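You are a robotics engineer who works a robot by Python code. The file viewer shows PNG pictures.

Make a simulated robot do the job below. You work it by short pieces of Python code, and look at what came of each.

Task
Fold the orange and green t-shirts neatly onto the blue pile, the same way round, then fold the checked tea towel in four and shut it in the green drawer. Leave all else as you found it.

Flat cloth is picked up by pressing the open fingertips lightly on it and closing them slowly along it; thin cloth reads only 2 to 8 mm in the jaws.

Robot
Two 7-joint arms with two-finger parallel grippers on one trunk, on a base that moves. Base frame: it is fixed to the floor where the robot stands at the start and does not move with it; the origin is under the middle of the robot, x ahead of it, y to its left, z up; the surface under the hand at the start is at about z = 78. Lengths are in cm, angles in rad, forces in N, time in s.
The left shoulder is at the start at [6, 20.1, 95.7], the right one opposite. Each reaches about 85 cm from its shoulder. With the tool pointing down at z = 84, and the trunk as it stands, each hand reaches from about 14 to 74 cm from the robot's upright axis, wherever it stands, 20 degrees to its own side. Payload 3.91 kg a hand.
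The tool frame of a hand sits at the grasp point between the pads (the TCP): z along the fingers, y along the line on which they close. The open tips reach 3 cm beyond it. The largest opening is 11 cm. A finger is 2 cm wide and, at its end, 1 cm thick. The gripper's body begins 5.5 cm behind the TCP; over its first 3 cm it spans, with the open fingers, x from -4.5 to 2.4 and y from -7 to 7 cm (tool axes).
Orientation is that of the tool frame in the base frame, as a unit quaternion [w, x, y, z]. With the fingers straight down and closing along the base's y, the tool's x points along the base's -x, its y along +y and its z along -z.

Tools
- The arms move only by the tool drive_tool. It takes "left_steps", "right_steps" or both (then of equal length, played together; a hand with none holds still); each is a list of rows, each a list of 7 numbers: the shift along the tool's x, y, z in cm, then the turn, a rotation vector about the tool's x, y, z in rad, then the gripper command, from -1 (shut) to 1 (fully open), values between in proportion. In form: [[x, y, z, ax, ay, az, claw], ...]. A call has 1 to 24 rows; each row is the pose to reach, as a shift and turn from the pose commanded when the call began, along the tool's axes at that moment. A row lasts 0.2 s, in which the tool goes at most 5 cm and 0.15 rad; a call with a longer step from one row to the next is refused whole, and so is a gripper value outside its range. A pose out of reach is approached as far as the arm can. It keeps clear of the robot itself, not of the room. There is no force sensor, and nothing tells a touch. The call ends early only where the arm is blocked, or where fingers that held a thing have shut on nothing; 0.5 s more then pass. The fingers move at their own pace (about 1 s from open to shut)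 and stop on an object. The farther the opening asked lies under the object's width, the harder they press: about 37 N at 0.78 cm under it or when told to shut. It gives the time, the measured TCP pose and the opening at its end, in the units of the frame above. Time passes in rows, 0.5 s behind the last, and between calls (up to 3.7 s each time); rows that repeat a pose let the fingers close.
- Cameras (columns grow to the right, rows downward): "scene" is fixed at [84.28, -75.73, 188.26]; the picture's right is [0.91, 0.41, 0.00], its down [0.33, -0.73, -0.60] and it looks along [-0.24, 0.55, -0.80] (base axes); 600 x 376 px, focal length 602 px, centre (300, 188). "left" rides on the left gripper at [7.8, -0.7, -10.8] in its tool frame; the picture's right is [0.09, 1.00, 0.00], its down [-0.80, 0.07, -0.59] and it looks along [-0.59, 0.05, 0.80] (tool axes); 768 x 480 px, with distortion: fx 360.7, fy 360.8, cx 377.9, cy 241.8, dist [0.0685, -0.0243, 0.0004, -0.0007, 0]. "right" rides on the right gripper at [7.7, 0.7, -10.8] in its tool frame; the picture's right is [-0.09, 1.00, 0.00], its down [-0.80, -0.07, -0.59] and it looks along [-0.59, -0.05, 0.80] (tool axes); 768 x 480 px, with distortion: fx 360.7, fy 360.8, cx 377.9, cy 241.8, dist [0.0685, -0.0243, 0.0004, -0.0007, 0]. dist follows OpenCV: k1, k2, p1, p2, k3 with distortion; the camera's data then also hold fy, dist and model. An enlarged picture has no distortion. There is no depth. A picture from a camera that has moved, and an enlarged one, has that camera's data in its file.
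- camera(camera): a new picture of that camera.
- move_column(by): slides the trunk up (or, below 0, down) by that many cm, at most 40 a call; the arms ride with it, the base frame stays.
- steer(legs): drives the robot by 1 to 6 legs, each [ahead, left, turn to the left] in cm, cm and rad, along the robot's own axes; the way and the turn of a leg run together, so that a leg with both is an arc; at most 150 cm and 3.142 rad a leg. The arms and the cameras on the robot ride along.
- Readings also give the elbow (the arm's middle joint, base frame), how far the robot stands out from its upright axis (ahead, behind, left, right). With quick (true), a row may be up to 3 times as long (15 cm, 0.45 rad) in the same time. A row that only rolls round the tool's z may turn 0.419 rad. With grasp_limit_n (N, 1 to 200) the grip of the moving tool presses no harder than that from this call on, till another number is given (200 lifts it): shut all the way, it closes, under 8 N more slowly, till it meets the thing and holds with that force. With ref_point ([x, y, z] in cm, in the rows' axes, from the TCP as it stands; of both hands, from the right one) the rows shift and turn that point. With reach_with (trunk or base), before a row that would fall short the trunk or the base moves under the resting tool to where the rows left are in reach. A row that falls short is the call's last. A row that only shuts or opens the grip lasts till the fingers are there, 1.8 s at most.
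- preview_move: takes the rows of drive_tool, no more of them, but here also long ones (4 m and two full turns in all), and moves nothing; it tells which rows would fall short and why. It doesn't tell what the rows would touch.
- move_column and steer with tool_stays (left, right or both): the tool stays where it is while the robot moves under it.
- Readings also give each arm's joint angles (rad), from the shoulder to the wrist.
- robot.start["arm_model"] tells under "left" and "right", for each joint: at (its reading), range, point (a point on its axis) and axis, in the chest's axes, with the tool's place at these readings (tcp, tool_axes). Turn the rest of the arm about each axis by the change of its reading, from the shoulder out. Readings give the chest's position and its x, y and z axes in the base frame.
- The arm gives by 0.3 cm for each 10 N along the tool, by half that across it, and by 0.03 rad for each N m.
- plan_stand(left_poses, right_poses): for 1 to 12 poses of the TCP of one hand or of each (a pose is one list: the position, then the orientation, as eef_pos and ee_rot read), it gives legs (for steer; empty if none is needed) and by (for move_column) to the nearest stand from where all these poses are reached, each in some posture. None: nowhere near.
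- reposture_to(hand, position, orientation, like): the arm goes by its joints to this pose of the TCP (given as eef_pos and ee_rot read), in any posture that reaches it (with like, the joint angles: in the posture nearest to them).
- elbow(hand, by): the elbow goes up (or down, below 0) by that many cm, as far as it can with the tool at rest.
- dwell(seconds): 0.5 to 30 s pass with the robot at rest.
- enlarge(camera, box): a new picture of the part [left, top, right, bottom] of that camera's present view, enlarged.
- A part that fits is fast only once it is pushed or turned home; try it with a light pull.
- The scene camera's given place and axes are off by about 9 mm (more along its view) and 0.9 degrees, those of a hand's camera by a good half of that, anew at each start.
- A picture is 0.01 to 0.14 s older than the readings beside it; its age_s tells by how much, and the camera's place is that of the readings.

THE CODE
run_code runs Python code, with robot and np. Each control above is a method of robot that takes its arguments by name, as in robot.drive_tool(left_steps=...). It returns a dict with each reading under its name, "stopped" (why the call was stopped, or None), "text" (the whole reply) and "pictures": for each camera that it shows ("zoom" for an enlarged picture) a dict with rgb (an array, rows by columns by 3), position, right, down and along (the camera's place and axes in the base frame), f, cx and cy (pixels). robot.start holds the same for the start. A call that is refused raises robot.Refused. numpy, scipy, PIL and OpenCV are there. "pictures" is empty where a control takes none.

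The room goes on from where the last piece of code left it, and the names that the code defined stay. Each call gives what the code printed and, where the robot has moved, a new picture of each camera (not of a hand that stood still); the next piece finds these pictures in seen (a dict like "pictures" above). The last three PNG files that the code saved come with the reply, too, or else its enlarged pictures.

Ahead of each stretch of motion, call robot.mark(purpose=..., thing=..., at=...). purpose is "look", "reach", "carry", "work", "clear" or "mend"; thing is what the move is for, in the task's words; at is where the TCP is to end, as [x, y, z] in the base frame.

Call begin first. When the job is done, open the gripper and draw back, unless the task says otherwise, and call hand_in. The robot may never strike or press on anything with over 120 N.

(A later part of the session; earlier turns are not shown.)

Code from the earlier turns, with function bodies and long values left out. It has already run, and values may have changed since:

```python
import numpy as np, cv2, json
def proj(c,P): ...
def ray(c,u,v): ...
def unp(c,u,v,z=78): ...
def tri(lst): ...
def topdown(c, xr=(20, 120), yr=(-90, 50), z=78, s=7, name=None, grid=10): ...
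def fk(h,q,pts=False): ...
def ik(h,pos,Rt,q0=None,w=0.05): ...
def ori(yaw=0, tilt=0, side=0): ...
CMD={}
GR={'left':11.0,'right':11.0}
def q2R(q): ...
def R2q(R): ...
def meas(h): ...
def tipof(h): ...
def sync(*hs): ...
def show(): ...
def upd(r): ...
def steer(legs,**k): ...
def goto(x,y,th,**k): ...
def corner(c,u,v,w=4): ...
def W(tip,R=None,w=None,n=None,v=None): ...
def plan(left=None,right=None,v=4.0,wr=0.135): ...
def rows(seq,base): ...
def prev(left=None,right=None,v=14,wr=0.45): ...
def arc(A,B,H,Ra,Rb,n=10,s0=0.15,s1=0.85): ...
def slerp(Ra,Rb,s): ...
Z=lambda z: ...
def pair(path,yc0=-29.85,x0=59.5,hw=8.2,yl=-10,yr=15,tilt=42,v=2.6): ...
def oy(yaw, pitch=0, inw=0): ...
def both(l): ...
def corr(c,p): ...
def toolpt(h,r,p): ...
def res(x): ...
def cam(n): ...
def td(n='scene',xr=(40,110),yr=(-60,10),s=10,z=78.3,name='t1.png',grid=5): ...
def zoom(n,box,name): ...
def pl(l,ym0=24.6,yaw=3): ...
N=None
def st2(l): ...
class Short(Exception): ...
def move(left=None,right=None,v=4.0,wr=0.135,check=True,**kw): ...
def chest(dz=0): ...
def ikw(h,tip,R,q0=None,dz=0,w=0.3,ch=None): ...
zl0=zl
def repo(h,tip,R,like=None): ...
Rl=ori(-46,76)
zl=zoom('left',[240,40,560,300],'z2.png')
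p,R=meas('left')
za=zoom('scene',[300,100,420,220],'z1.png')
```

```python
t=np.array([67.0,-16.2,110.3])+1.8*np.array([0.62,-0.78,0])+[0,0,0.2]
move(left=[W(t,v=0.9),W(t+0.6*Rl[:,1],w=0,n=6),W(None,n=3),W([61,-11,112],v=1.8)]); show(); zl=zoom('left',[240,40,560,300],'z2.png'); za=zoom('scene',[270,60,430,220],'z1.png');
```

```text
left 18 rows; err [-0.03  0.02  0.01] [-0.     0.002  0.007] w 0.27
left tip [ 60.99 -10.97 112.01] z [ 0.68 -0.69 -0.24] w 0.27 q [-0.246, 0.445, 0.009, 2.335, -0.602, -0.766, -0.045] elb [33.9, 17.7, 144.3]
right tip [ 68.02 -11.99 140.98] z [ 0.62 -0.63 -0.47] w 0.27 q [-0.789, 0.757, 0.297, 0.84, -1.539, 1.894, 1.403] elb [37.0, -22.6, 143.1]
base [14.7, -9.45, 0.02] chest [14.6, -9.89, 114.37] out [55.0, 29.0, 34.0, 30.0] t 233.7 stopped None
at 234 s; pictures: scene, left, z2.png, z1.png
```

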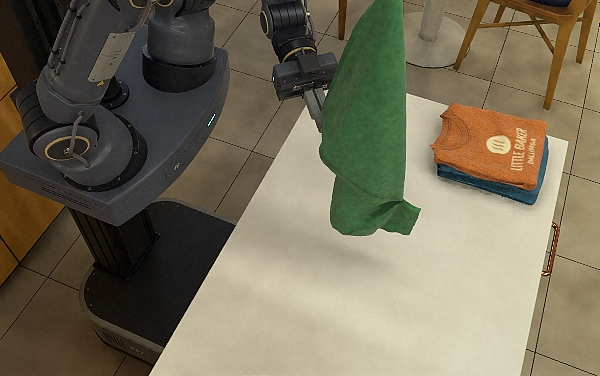

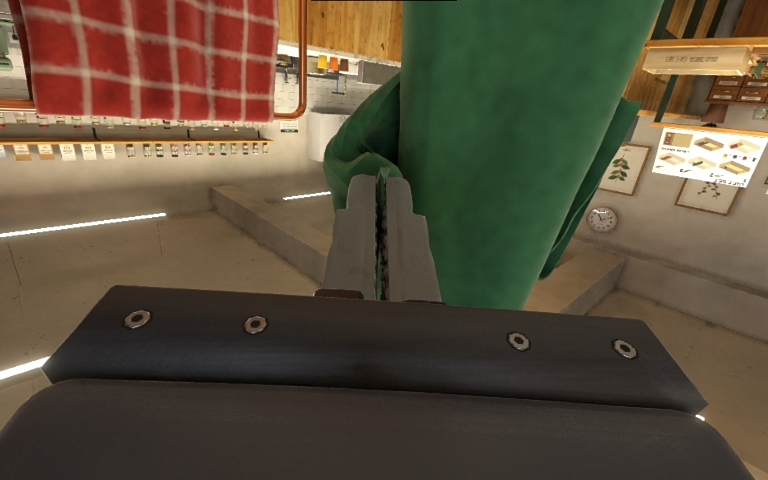

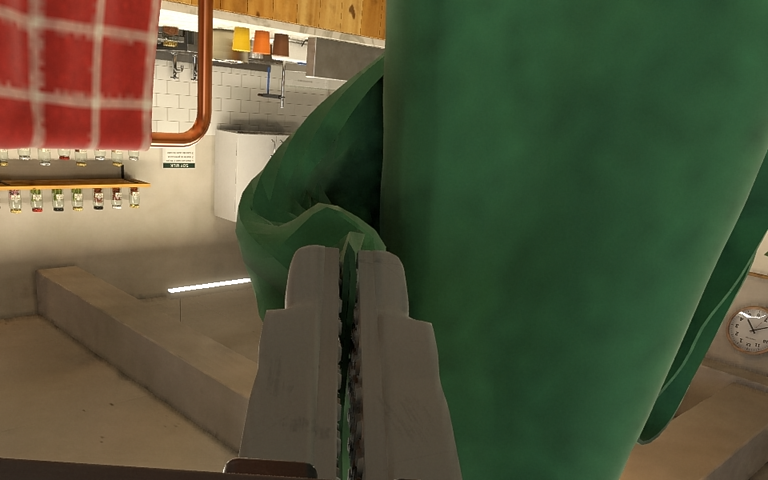

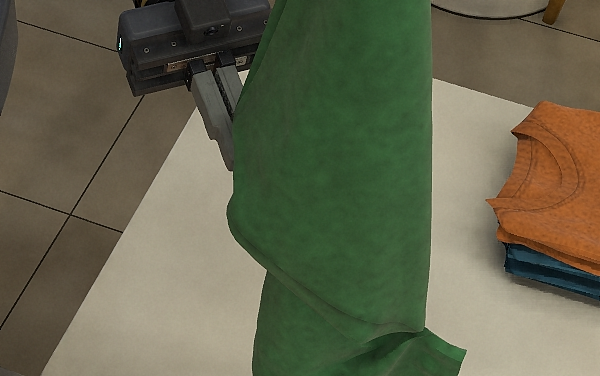

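```python
GR['left']=0
robot.mark(purpose='work',thing='green t-shirt',at=[60,-3,135])
move(left=[W([59,-5,119],ori(-38,68),v=2.5),W([61,-3,133],ori(-20,55),v=2.5)],right=[W([67,-22,140],ori(-38,58),v=2.5),W([62,-34,133],ori(-15,55),v=2.5)]); upd(robot.dwell(seconds=0.5)); show(); zs=zoom('scene',[220,0,460,300],'z1.png');
```

```text
left 12 rows; err [-0.1  -0.26  0.04] [ 0.002 -0.     0.001] w 0.27
right 12 rows; err [-0.11  0.09  0.11] [ 0.008 -0.001  0.004] w 0.3
left tip [ 60.91  -3.24 133.03] z [ 0.77 -0.28 -0.57] w 0.27 q [-0.74, -0.052, -0.063, 1.819, -0.696, 0.709, 0.522] elb [18.4, 22.9, 145.7]
right tip [ 61.95 -33.86 133.05] z [ 0.79 -0.2  -0.58] w 0.3 q [-0.264, -0.178, 0.176, 1.847, -1.011, 0.941, 0.953] elb [15.3, -43.0, 145.1]
base [14.69, -9.45, 0.02] chest [14.5, -9.99, 114.37] out [48.0, 29.0, 40.0, 40.0] t 237.5 stopped None
at 238 s; pictures: scene, right, left, z1.png
```

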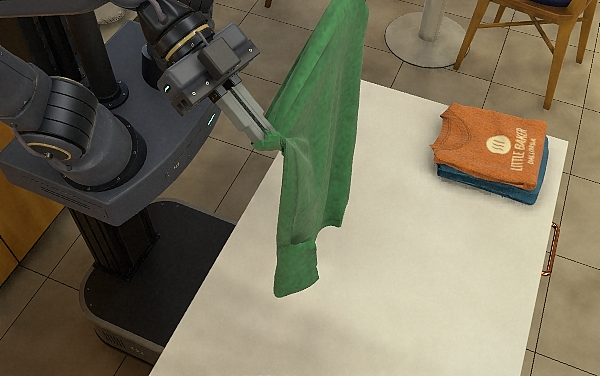

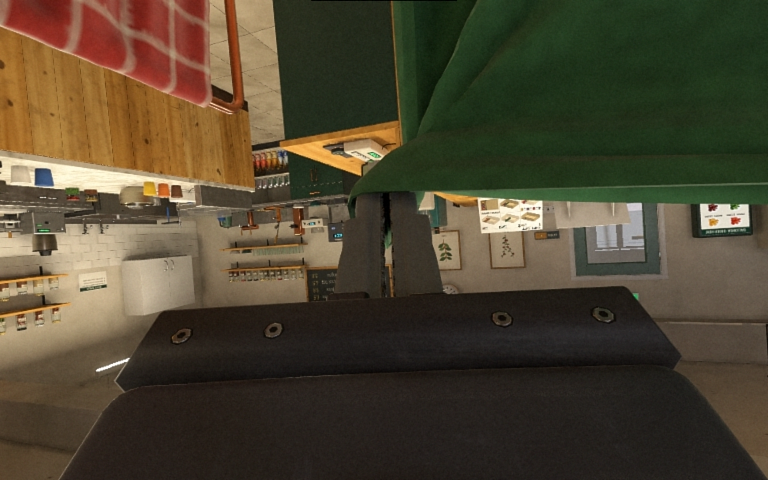

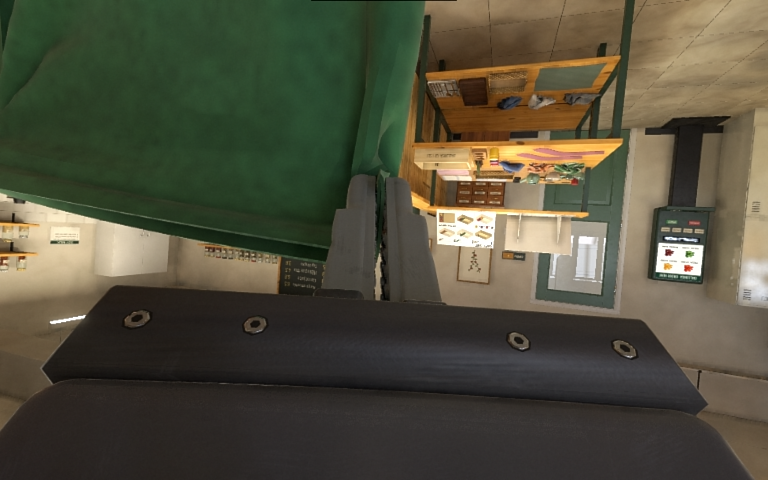

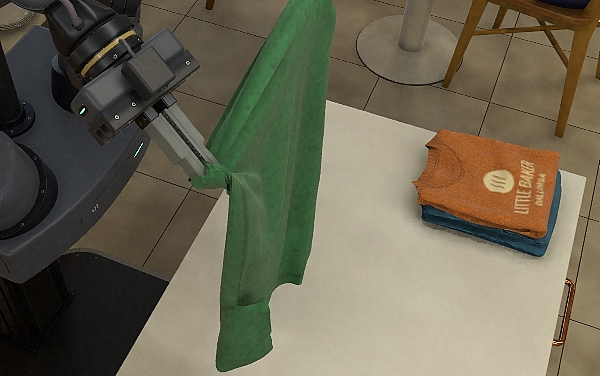

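```python
def hem(l,yc=-18.5):
    return dict(left=[W([x-0.4,yc+hw,z],ori(yl_,p),v=v) for x,z,p,hw,yl_,yr_,v in l],right=[W([x+0.4,yc-hw,z],ori(yr_,p),v=v) for x,z,p,hw,yl_,yr_,v in l])
prev(**hem([(98,129,62,15.1,-20,-12,N),(84,115,50,15.1,-25,-20,N),(56,87.5,20,15.3,-40,-40,N),(46,81,5,15.6,-50,-50,N)]))
robot.mark(purpose='carry',thing='green t-shirt',at=[95,-4,131])
move(**hem([(66,133,56,15.1,-20,-14,2),(93,132,61,15.1,-20,-12,3),(98,130,62,15.1,-20,-12,1.5)])); show(); zs=zoom('scene',[380,60,600,376],'z1.png');
```

```text
every row is in reach
left 17 rows; err [-0.01 -0.19 -0.03] [0.001 0.007 0.002] w 0.27
right 17 rows; err [0.07 0.06 0.06] [ 0.004 -0.002  0.004] w 0.3
left tip [ 97.58  -3.58 129.95] z [ 0.83 -0.3  -0.48] w 0.27 q [-0.265, 1.045, 0.103, 0.344, -0.255, 0.78, -0.201] elb [48.2, 9.5, 132.9]
right tip [ 98.48 -33.52 130.07] z [ 0.87 -0.18 -0.47] w 0.3 q [-0.108, 0.911, 0.171, 0.511, -0.939, 0.773, 0.508] elb [47.5, -33.8, 134.8]
base [14.7, -9.45, 0.02] chest [14.8, -9.99, 114.37] out [84.0, 29.0, 29.0, 31.0] t 244.9 stopped None
at 245 s; pictures: scene, right, left, z1.png
```

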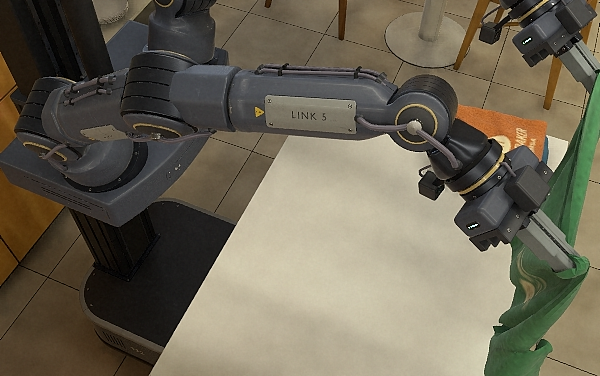

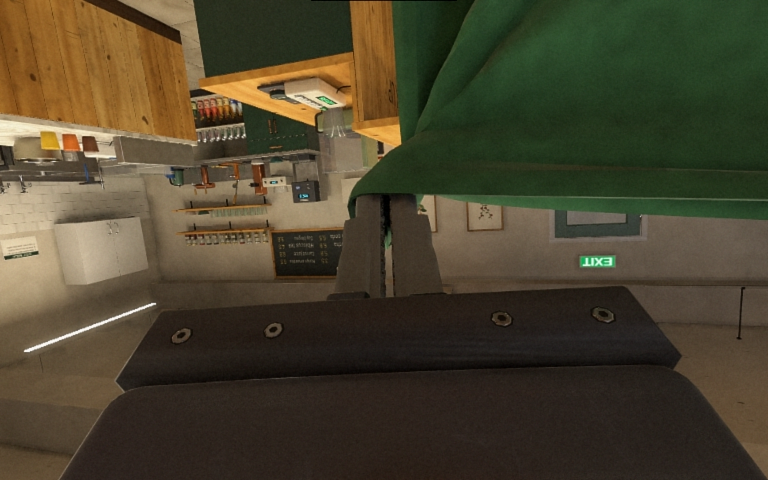

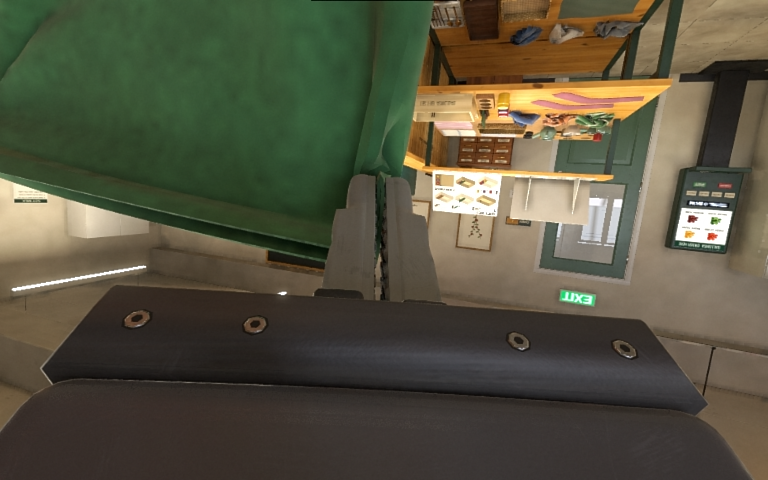

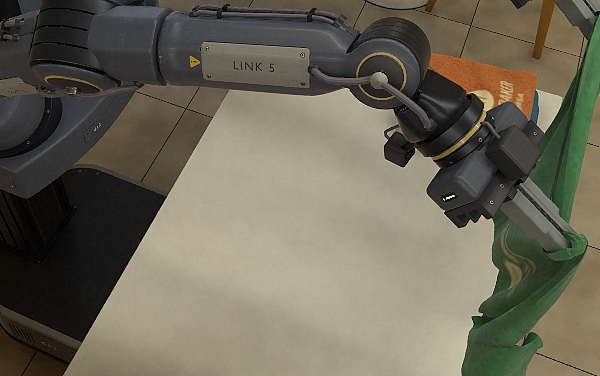

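```python
robot.mark(purpose='work',thing='green t-shirt',at=[47,-3,85])
move(**hem([(96,125.5,60,15.1,-20,-13,2.5),(91,120,56,15.1,-22,-16,3.5),(82,112,49,15.1,-26,-22,4),(69,100,36,15.2,-33,-32,4),(56,88.5,20,15.3,-42,-42,4),(48.5,82.5,8,15.6,-50,-50,3)])); show()
td(xr=(40,110),yr=(-55,25),s=9,z=78.5);
```

```text
left 23 rows; err [-0.09 -0.03  0.02] [ 0.002 -0.002  0.008] w 0.27
right 23 rows; err [ 0.02 -0.16  0.07] [ 0.002  0.002 -0.001] w 0.27
left tip [48.02 -2.92 82.52] z [ 0.09 -0.1  -0.99] w 0.27 q [-0.602, 1.005, -0.33, 2.217, -0.375, -0.047, -0.108] elb [43.7, 1.8, 136.9]
right tip [ 48.91 -34.25  82.57] z [ 0.09 -0.1  -0.99] w 0.27 q [-0.016, 0.799, -0.234, 2.279, -1.857, 0.283, 2.59] elb [45.2, -37.2, 136.6]
base [14.69, -9.45, 0.02] chest [14.62, -10.01, 114.36] out [39.0, 29.0, 30.0, 34.0] t 250.2 stopped None
at 250 s; pictures: scene, right, left, t1.png
```

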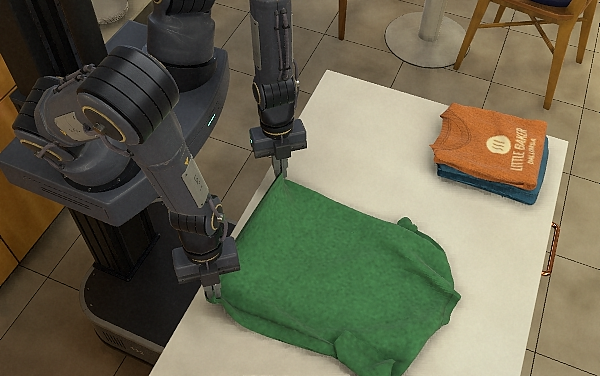

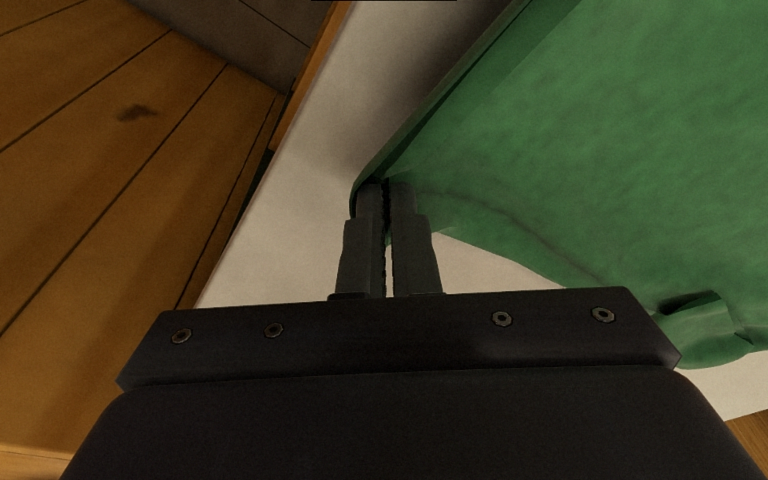

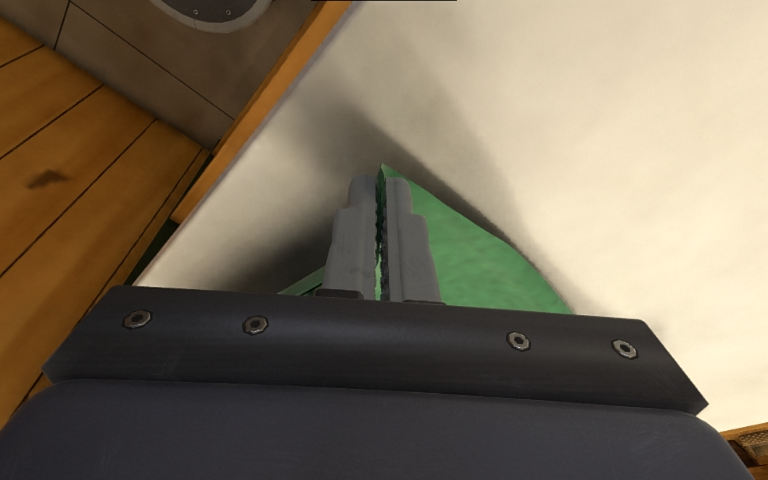

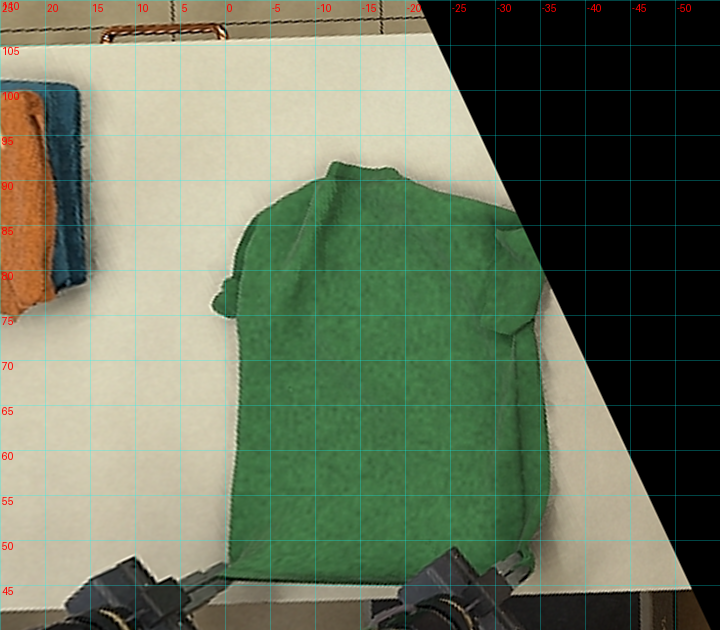

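```python
move(**hem([(47,80,5,15.7,-50,-50,1.5)]))
robot.mark(purpose='clear',thing='green t-shirt',at=[66,5,98])
move(left=[W([46.4,-3,80],w=2.2,n=4),W([46.4,-2.5,86],v=2),W([68,8,95],ori(-15,5),4)],right=[W([47.2,-33.4,80],w=2.2,n=4),W([47,-33.6,86],v=2),W([68,-38,95],ori(5,5),4)]); show()
td(xr=(40,110),yr=(-55,25),s=9,z=78.5); td('left',xr=(60,100),yr=(-25,20),s=16,z=78.6,name='t2.png'); td('right',xr=(60,100),yr=(-55,-5),s=16,z=78.6,name='t3.png');
```

```text
left 2 rows; err [-0.05 -0.09  0.03] [-0.002  0.     0.012] w 0.27
right 2 rows; err [ 0.01 -0.14  0.04] [-0.001  0.001 -0.002] w 0.27
left 16 rows; err [-0.04  0.07  0.  ] [0.001 0.002 0.005] w 4.05
right 16 rows; err [0.   0.04 0.  ] [-0.006  0.003 -0.001] w 3.96
left tip [67.96  8.08 95.  ] z [ 0.08 -0.02 -1.  ] w 4.05 q [-0.291, 0.78, -0.304, 1.571, -0.176, 0.761, -0.089] elb [42.7, 12.6, 139.2]
right tip [ 67.99 -37.98  95.  ] z [ 0.08  0.   -1.  ] w 3.96 q [0.428, 0.703, 0.403, 1.58, -0.777, 0.918, 0.281] elb [41.1, -46.9, 135.4]
base [14.7, -9.45, 0.02] chest [14.69, -10.02, 114.29] out [58.0, 29.0, 29.0, 45.0] t 256.6 stopped None
at 257 s; pictures: scene, right, left, t1.png, t2.png, t3.png
```

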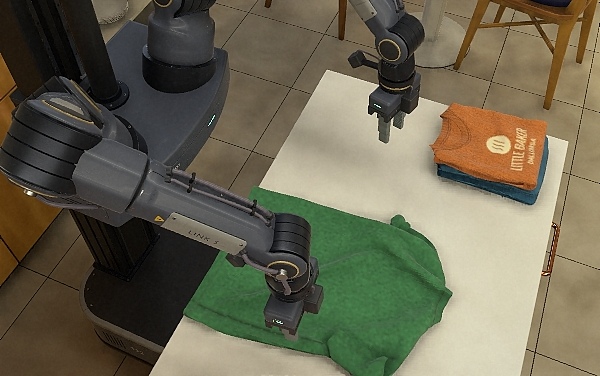

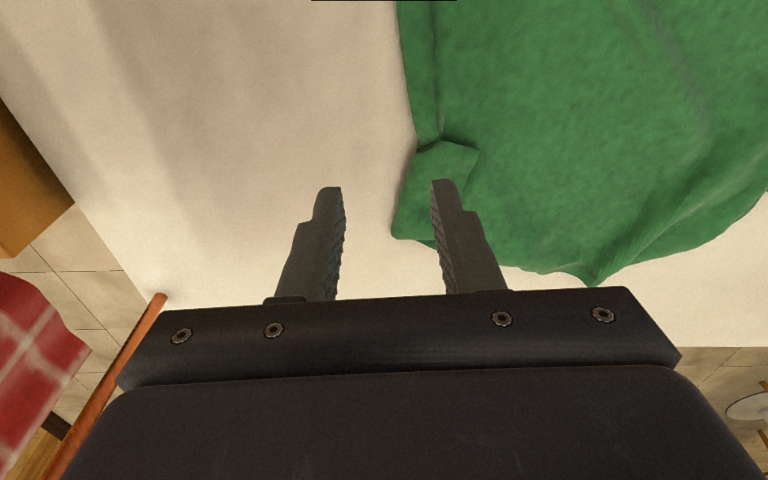

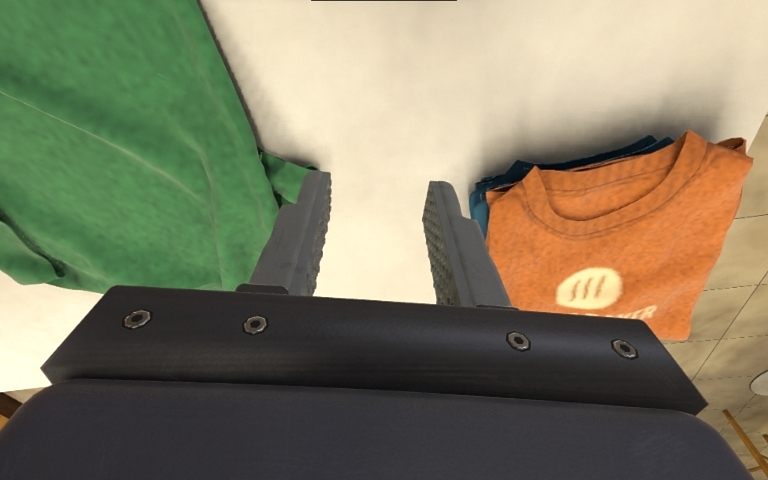

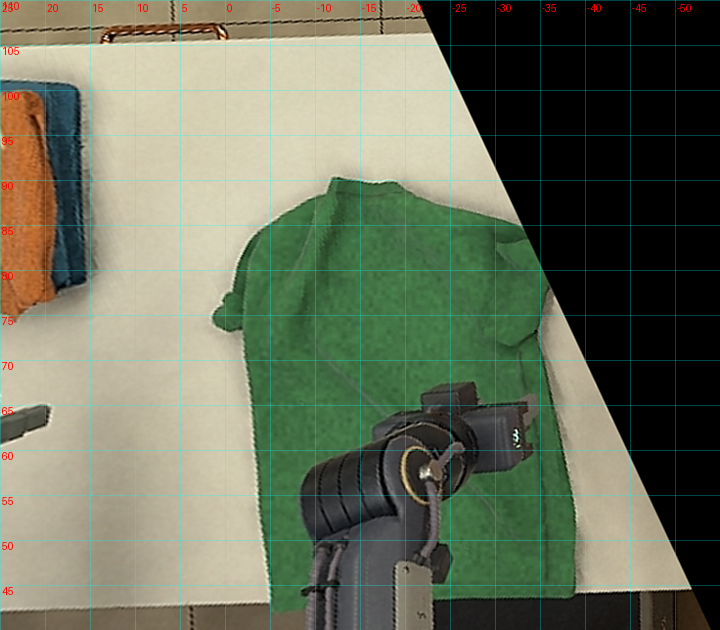

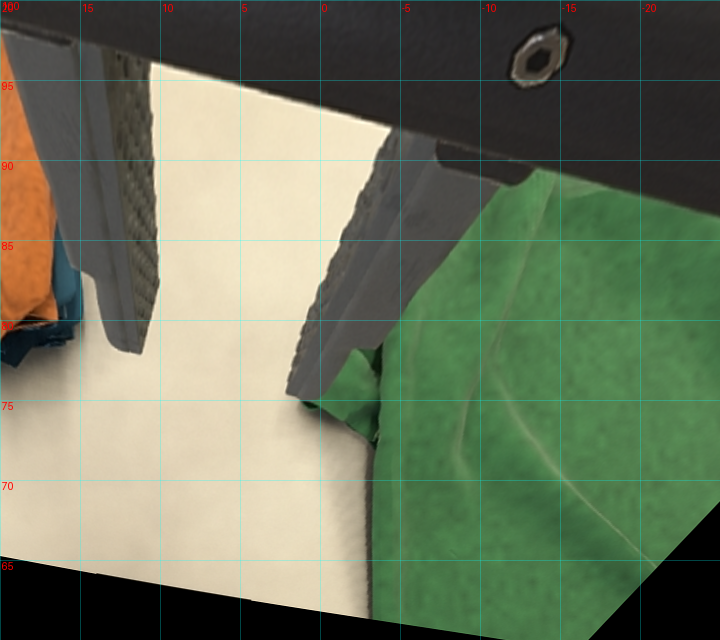

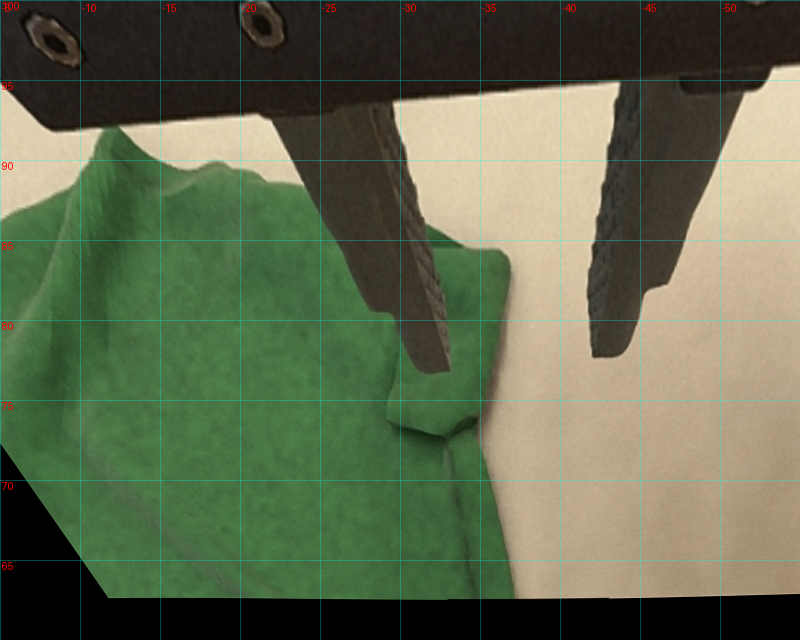

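```python
za=zoom('scene',[360,200,470,300],'z1.png'); zb=zoom('scene',[310,280,460,376],'z2.png'); zc=zoom('right',[370,100,640,300],'z3.png')
```

```text
at 257 s; pictures: z1.png, z2.png, z3.png
```

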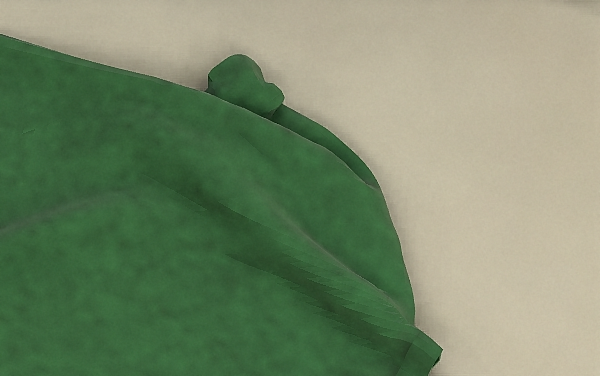

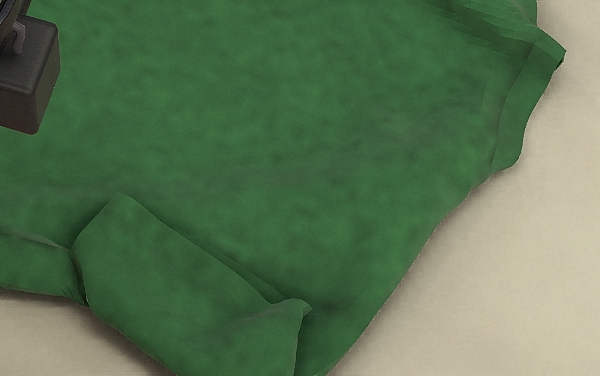

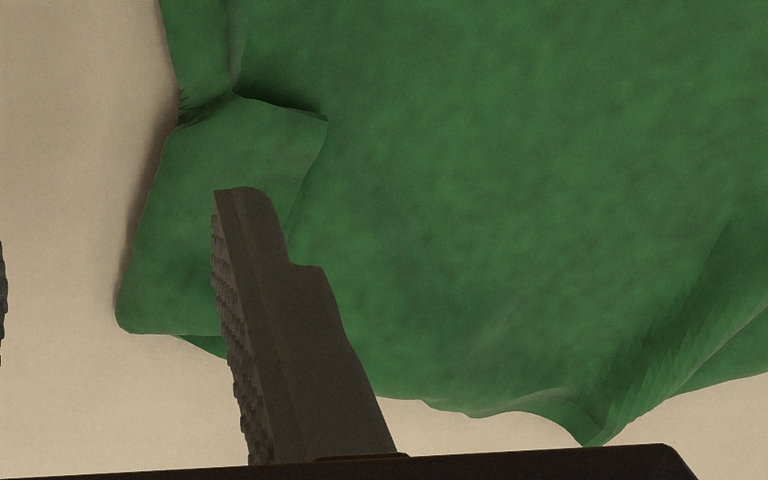

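```python
print('cuff low',*tri([(zc,328,121),(zb,122,194)])); print('armpit',*tri([(zc,235,93),(zb,72,247)])); print('fold',*tri([(zc,178,125),(zb,86,303)])); print('collarL',*tri([(zc,592,446),(zb,566,52)]))
print('tip',[np.round(unp(zb,308,304,z),1) for z in (79,80,81)])
cl=cam('left'); zd=zoom('left',[230,120,340,230],'z1.png')
print('bit',[np.round(unp(za,235,56,z),1) for z in (78.5,79.5,80.5)],[np.round(unp(za,283,97,z),1) for z in (78.5,79.5,80.5)],[np.round(unp(za,208,85,z),1) for z in (78.5,79.5)])
```

```text
cuff low [ 73.037781   -29.51122038  80.10854906] [np.float64(0.04214464130483699), np.float64(0.042144641304831996)]
armpit [ 71.91771354 -33.03362369  80.25081342] [np.float64(0.02804314364398989), np.float64(0.028043143643987665)]
fold [ 73.5393624  -34.90434491  79.44900706] [np.float64(0.046844304075462966), np.float64(0.04684430407547071)]
collarL [ 90.43525419 -13.05509675  80.08479778] [np.float64(0.08337673861807794), np.float64(0.08337673861806073)]
tip [array([ 83.1, -30.4,  79. ]), array([ 83.1, -30.8,  80. ]), array([ 83.1, -31.2,  81. ])]
bit [array([74.2,  1.1, 78.5]), array([74.3,  0.4, 79.5]), array([74.4, -0.3, 80.5])] [array([77.7, -0.4, 78.5]), array([77.7, -1.1, 79.5]), array([77.8, -1.7, 80.5])] [array([73.5, -1.4, 78.5]), array([73.6, -2.1, 79.5])]
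at 257 s; pictures: z1.png
```

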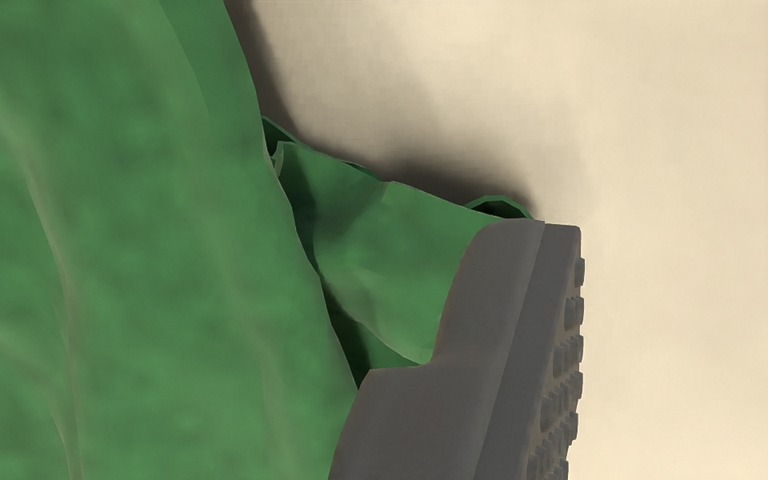

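```python
robot.mark(purpose='reach',thing='green t-shirt',at=[75.8,0,83])
goto(15.0,-17.5,0.02); upd(robot.move_column(by=-10)); sync(); show()
RLg=ori(0,10); RRg=ori(0,12)
move(left=[W([75.6,0,83.5],RLg,3.0)],right=[W([78.5,-31,84],RRg,3.8)]); show()
td('left',xr=(66,90),yr=(-14,10),s=28,z=79.3,name='t2.png',grid=2); td('right',xr=(68,92),yr=(-43,-19),s=28,z=79.8,name='t3.png',grid=2);
```

```text
left tip [68.25 -0.16 85.05] z [ 0.08 -0.02 -1.  ] w 4.05 q [-0.291, 0.78, -0.304, 1.571, -0.176, 0.761, -0.089] elb [43.0, 4.4, 129.2]
right tip [ 68.19 -46.15  85.03] z [ 0.08  0.   -1.  ] w 3.96 q [0.429, 0.703, 0.407, 1.58, -0.778, 0.918, 0.281] elb [41.3, -55.1, 125.4]
base [14.71, -18.32, 0.022] chest [14.93, -18.13, 104.32] out [58.0, 29.0, 29.0, 45.0] t 259.8 stopped None
left 5 rows; err [-0.05  0.04 -0.09] [0.002 0.004 0.002] w 2.97
right 5 rows; err [-0.03  0.1  -0.01] [-0.004  0.003 -0.   ] w 3.96
left tip [7.554e+01 5.000e-02 8.340e+01] z [ 0.17  0.   -0.99] w 2.97 q [-0.283, 0.941, -0.356, 1.337, -0.108, 0.747, 0.115] elb [46.5, 2.3, 125.7]
right tip [ 78.46 -30.91  83.98] z [ 0.2  -0.   -0.98] w 3.96 q [0.063, 0.995, 0.347, 1.246, -0.866, 0.939, 0.627] elb [49.5, -45.5, 121.0]
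base [14.71, -18.32, 0.022] chest [14.99, -18.09, 104.32] out [66.0, 29.0, 29.0, 36.0] t 261.3 stopped None
at 261 s; pictures: scene, right, left, t2.png, t3.png
```

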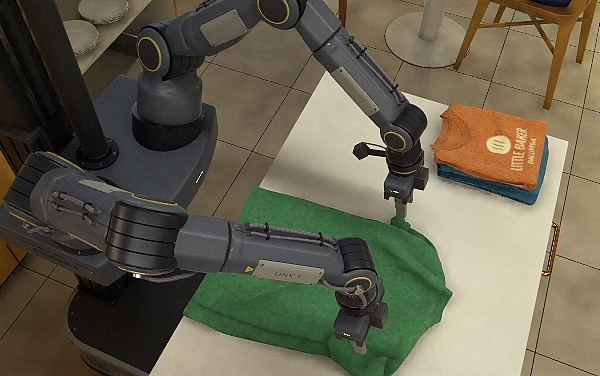

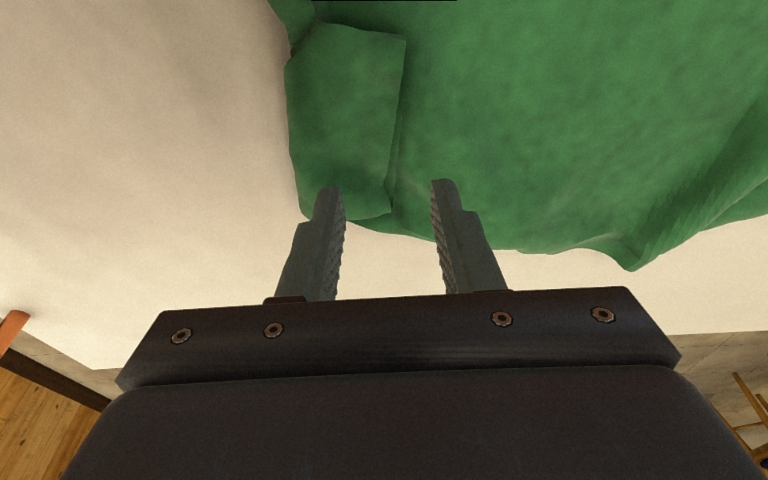

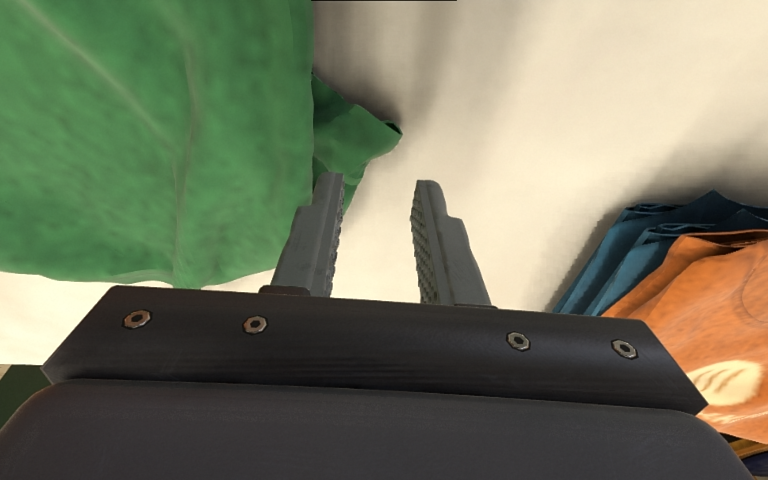

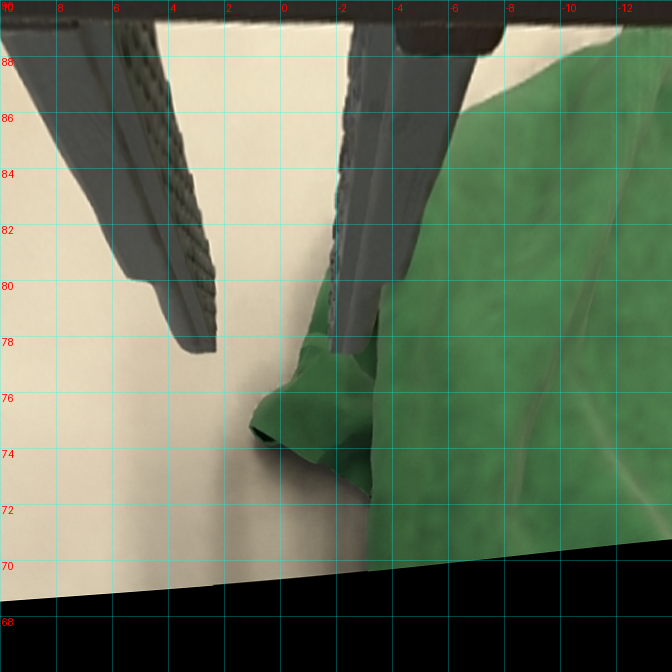

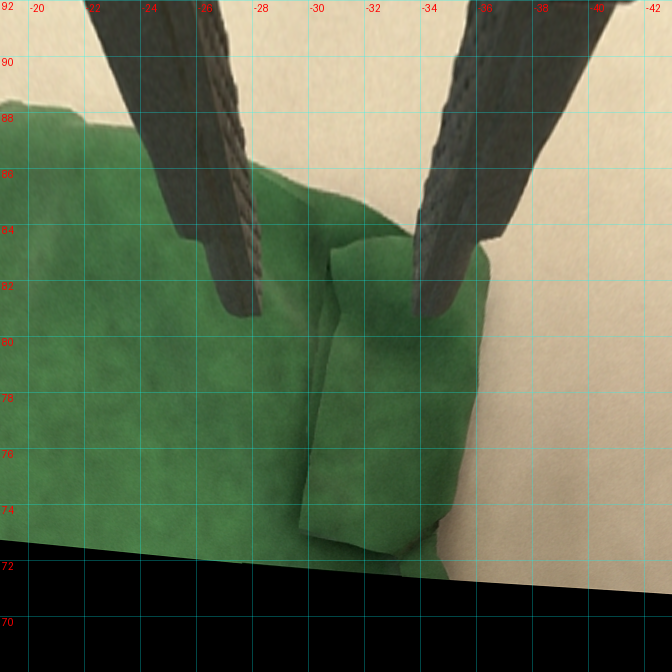

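```python
robot.mark(purpose='work',thing='green t-shirt',at=[78,5,83.5])
move(left=[W([75.4,-0.2,80.5],v=2),W([75.4,-0.2,78.1],v=1),W(None,n=1),W([75.4,-1.0,78.1],w=0,n=7),W(None,n=3)],
     right=[W([78.8,-31.15,81],v=2),W([78.8,-31.15,79.25],v=1),W(None,n=1),W([78.8,-32.3,79.25],w=0,n=7),W(None,n=3)])
move(left=[W([76,0.5,80.5],v=1.5),W([78,4.5,80.8],v=1.5)],right=[W([78.5,-35,83],v=1.5),W([77.3,-40,81.5],v=1.5)]); show()
td(xr=(40,100),yr=(-50,20),s=10,z=78.8);
```

```text
left 16 rows; err [0.08 0.17 0.31] [-0.004 -0.008  0.002] w 0.3
right 16 rows; err [0.04 0.04 0.03] [ 0.004 -0.001  0.   ] w 0.24
left 8 rows; err [-0.05  0.06 -0.02] [0.002 0.002 0.   ] w 0.3
right 8 rows; err [ 0.01  0.   -0.  ] [ 0.004 -0.001  0.   ] w 0.24
left tip [77.94  4.57 80.77] z [ 0.17  0.   -0.99] w 0.3 q [-0.15, 1.011, -0.323, 1.215, -0.103, 0.759, 0.019] elb [48.5, 4.9, 122.7]
right tip [ 77.32 -39.99  81.5 ] z [ 0.21  0.   -0.98] w 0.24 q [0.255, 0.937, 0.346, 1.333, -0.864, 0.836, 0.483] elb [47.7, -50.9, 120.8]
base [14.71, -18.32, 0.022] chest [14.98, -18.1, 104.28] out [67.0, 29.0, 29.0, 41.0] t 266.9 stopped None
at 267 s; pictures: scene, right, left, t1.png
```

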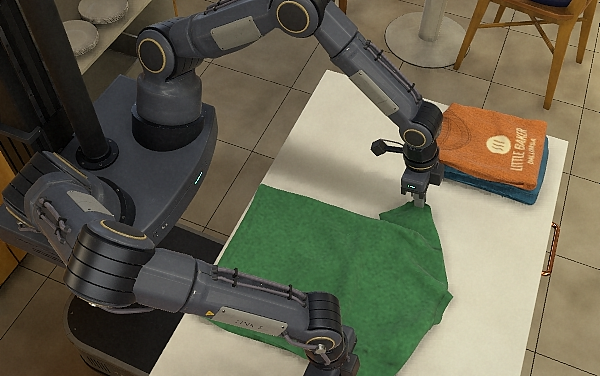

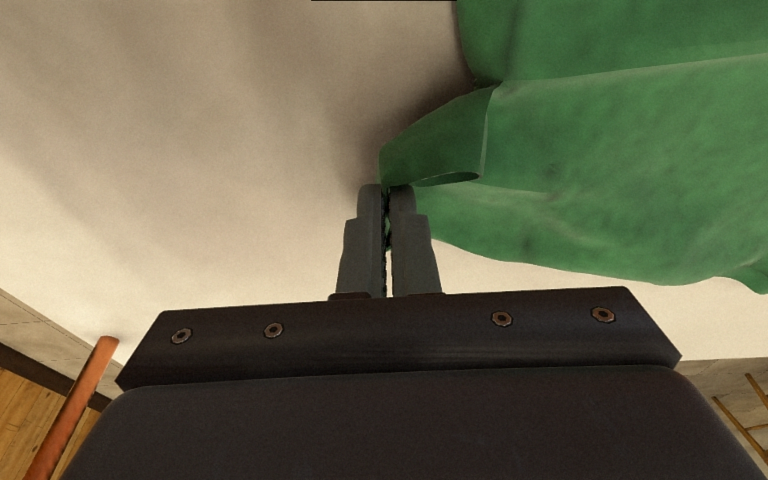

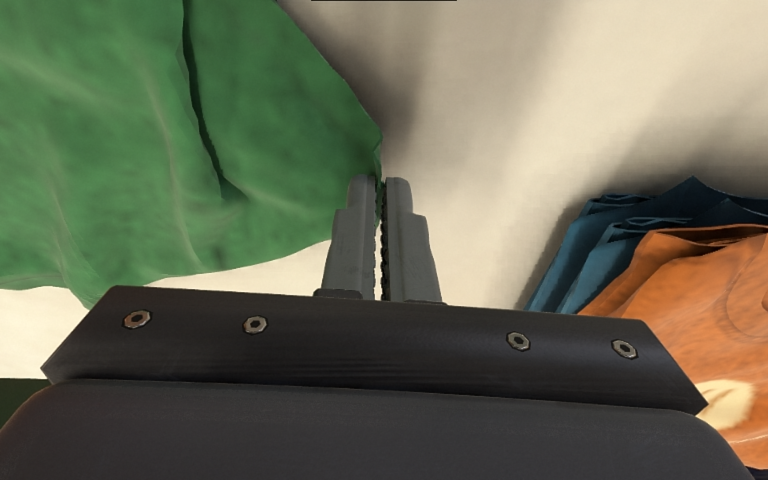

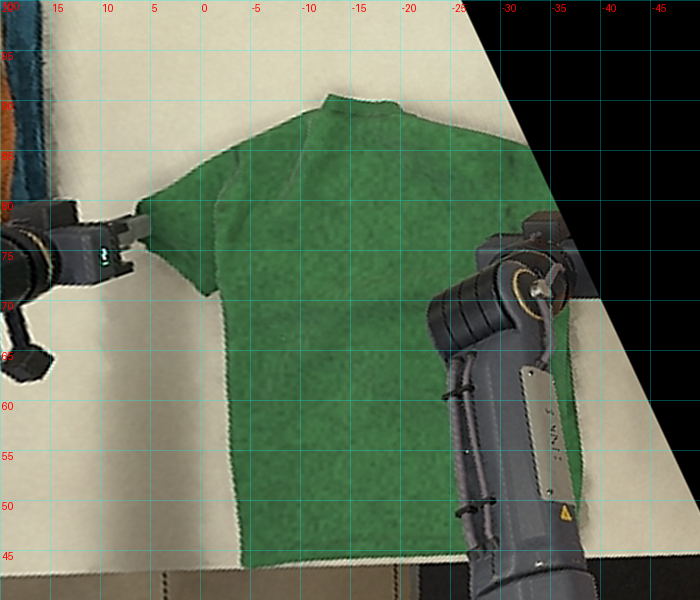

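```python
move(left=[W([80.5,6.5,80.3],v=1.0)],right=[W([79,-42,80.3],v=1.0)]); show()
td(xr=(40,100),yr=(-50,20),s=10,z=78.8); td('right',xr=(68,98),yr=(-48,-8),s=18,z=78.8,name='t3.png');td('left',xr=(68,98),yr=(-28,12),s=18,z=78.8,name='t2.png');
```

```text
left 4 rows; err [-0.03  0.04 -0.06] [0.004 0.004 0.   ] w 0.3
right 4 rows; err [ 0.01 -0.02 -0.02] [ 0.004 -0.001  0.   ] w 0.24
left tip [80.46  6.55 80.23] z [ 0.17  0.   -0.99] w 0.3 q [-0.087, 1.075, -0.305, 1.065, -0.096, 0.829, -0.026] elb [49.8, 5.8, 120.3]
right tip [ 79.02 -42.01  80.28] z [ 0.21  0.   -0.98] w 0.24 q [0.288, 0.99, 0.351, 1.241, -0.85, 0.852, 0.407] elb [48.4, -51.4, 119.0]
base [14.71, -18.32, 0.022] chest [14.99, -18.1, 104.28] out [69.0, 29.0, 29.0, 42.0] t 268.2 stopped None
at 269 s; pictures: scene, right, left, t1.png, t3.png, t2.png
```

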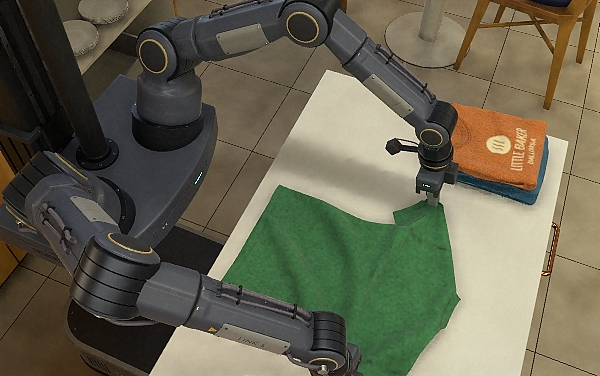

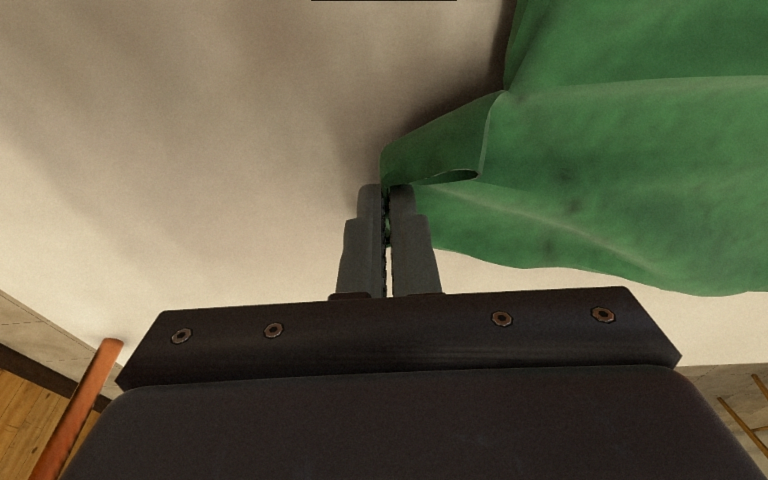

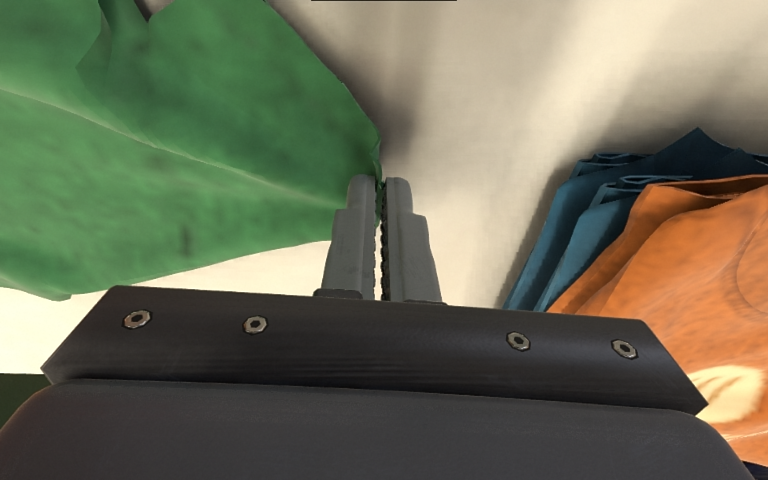

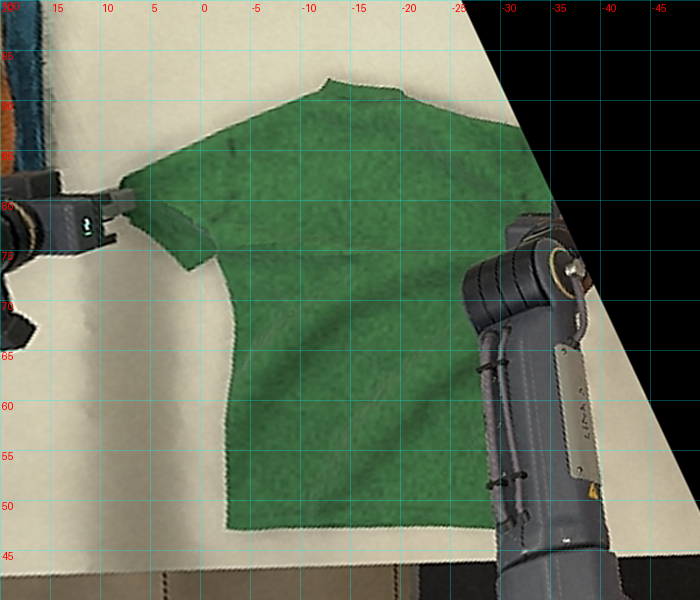

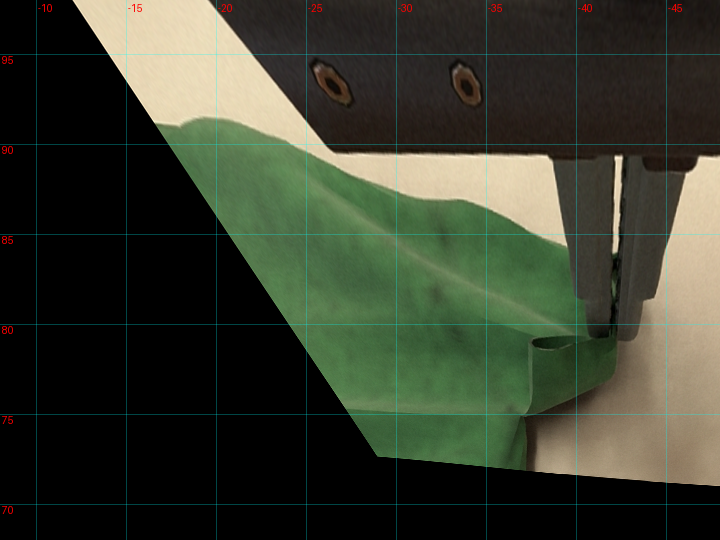

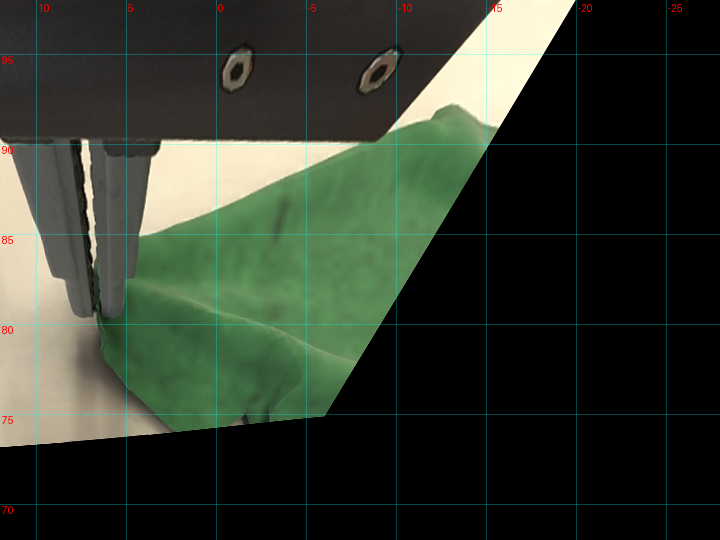

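```python
robot.mark(purpose='work',thing='green t-shirt',at=[78.5,-13.5,84])
pts=[(79,-38,84.5),(79,-33,87.8),(79,-28,89.3),(78.8,-23,88.3),(78.6,-18,85.3),(78.5,-13.8,81.3)]
move(right=[W(p,ori(2*i,12+i),v=2.3) for i,p in enumerate(pts)],left=[W([80.5,6.0,79.6])]); show()
td(xr=(40,100),yr=(-50,20),s=10,z=78.8); td('right',xr=(68,98),yr=(-38,2),s=18,z=79.2,name='t3.png');
```

```text
left 18 rows; err [ 0.02  0.12 -0.07] [0.004 0.002 0.002] w 0.3
right 18 rows; err [0.06 0.05 0.  ] [-0.002 -0.002  0.003] w 0.24
left tip [80.51  6.13 79.52] z [ 0.17  0.   -0.99] w 0.3 q [-0.093, 1.091, -0.305, 1.063, -0.096, 0.815, -0.017] elb [50.1, 5.5, 120.0]
right tip [ 78.57 -13.75  81.3 ] z [ 0.29  0.05 -0.96] w 0.24 q [-0.222, 1.215, 0.328, 1.1, -0.951, 0.878, 0.747] elb [51.9, -35.0, 117.8]
base [14.71, -18.32, 0.022] chest [15.0, -18.03, 104.36] out [69.0, 29.0, 29.0, 29.0] t 273.0 stopped None
at 273 s; pictures: scene, right, left, t1.png, t3.png
```

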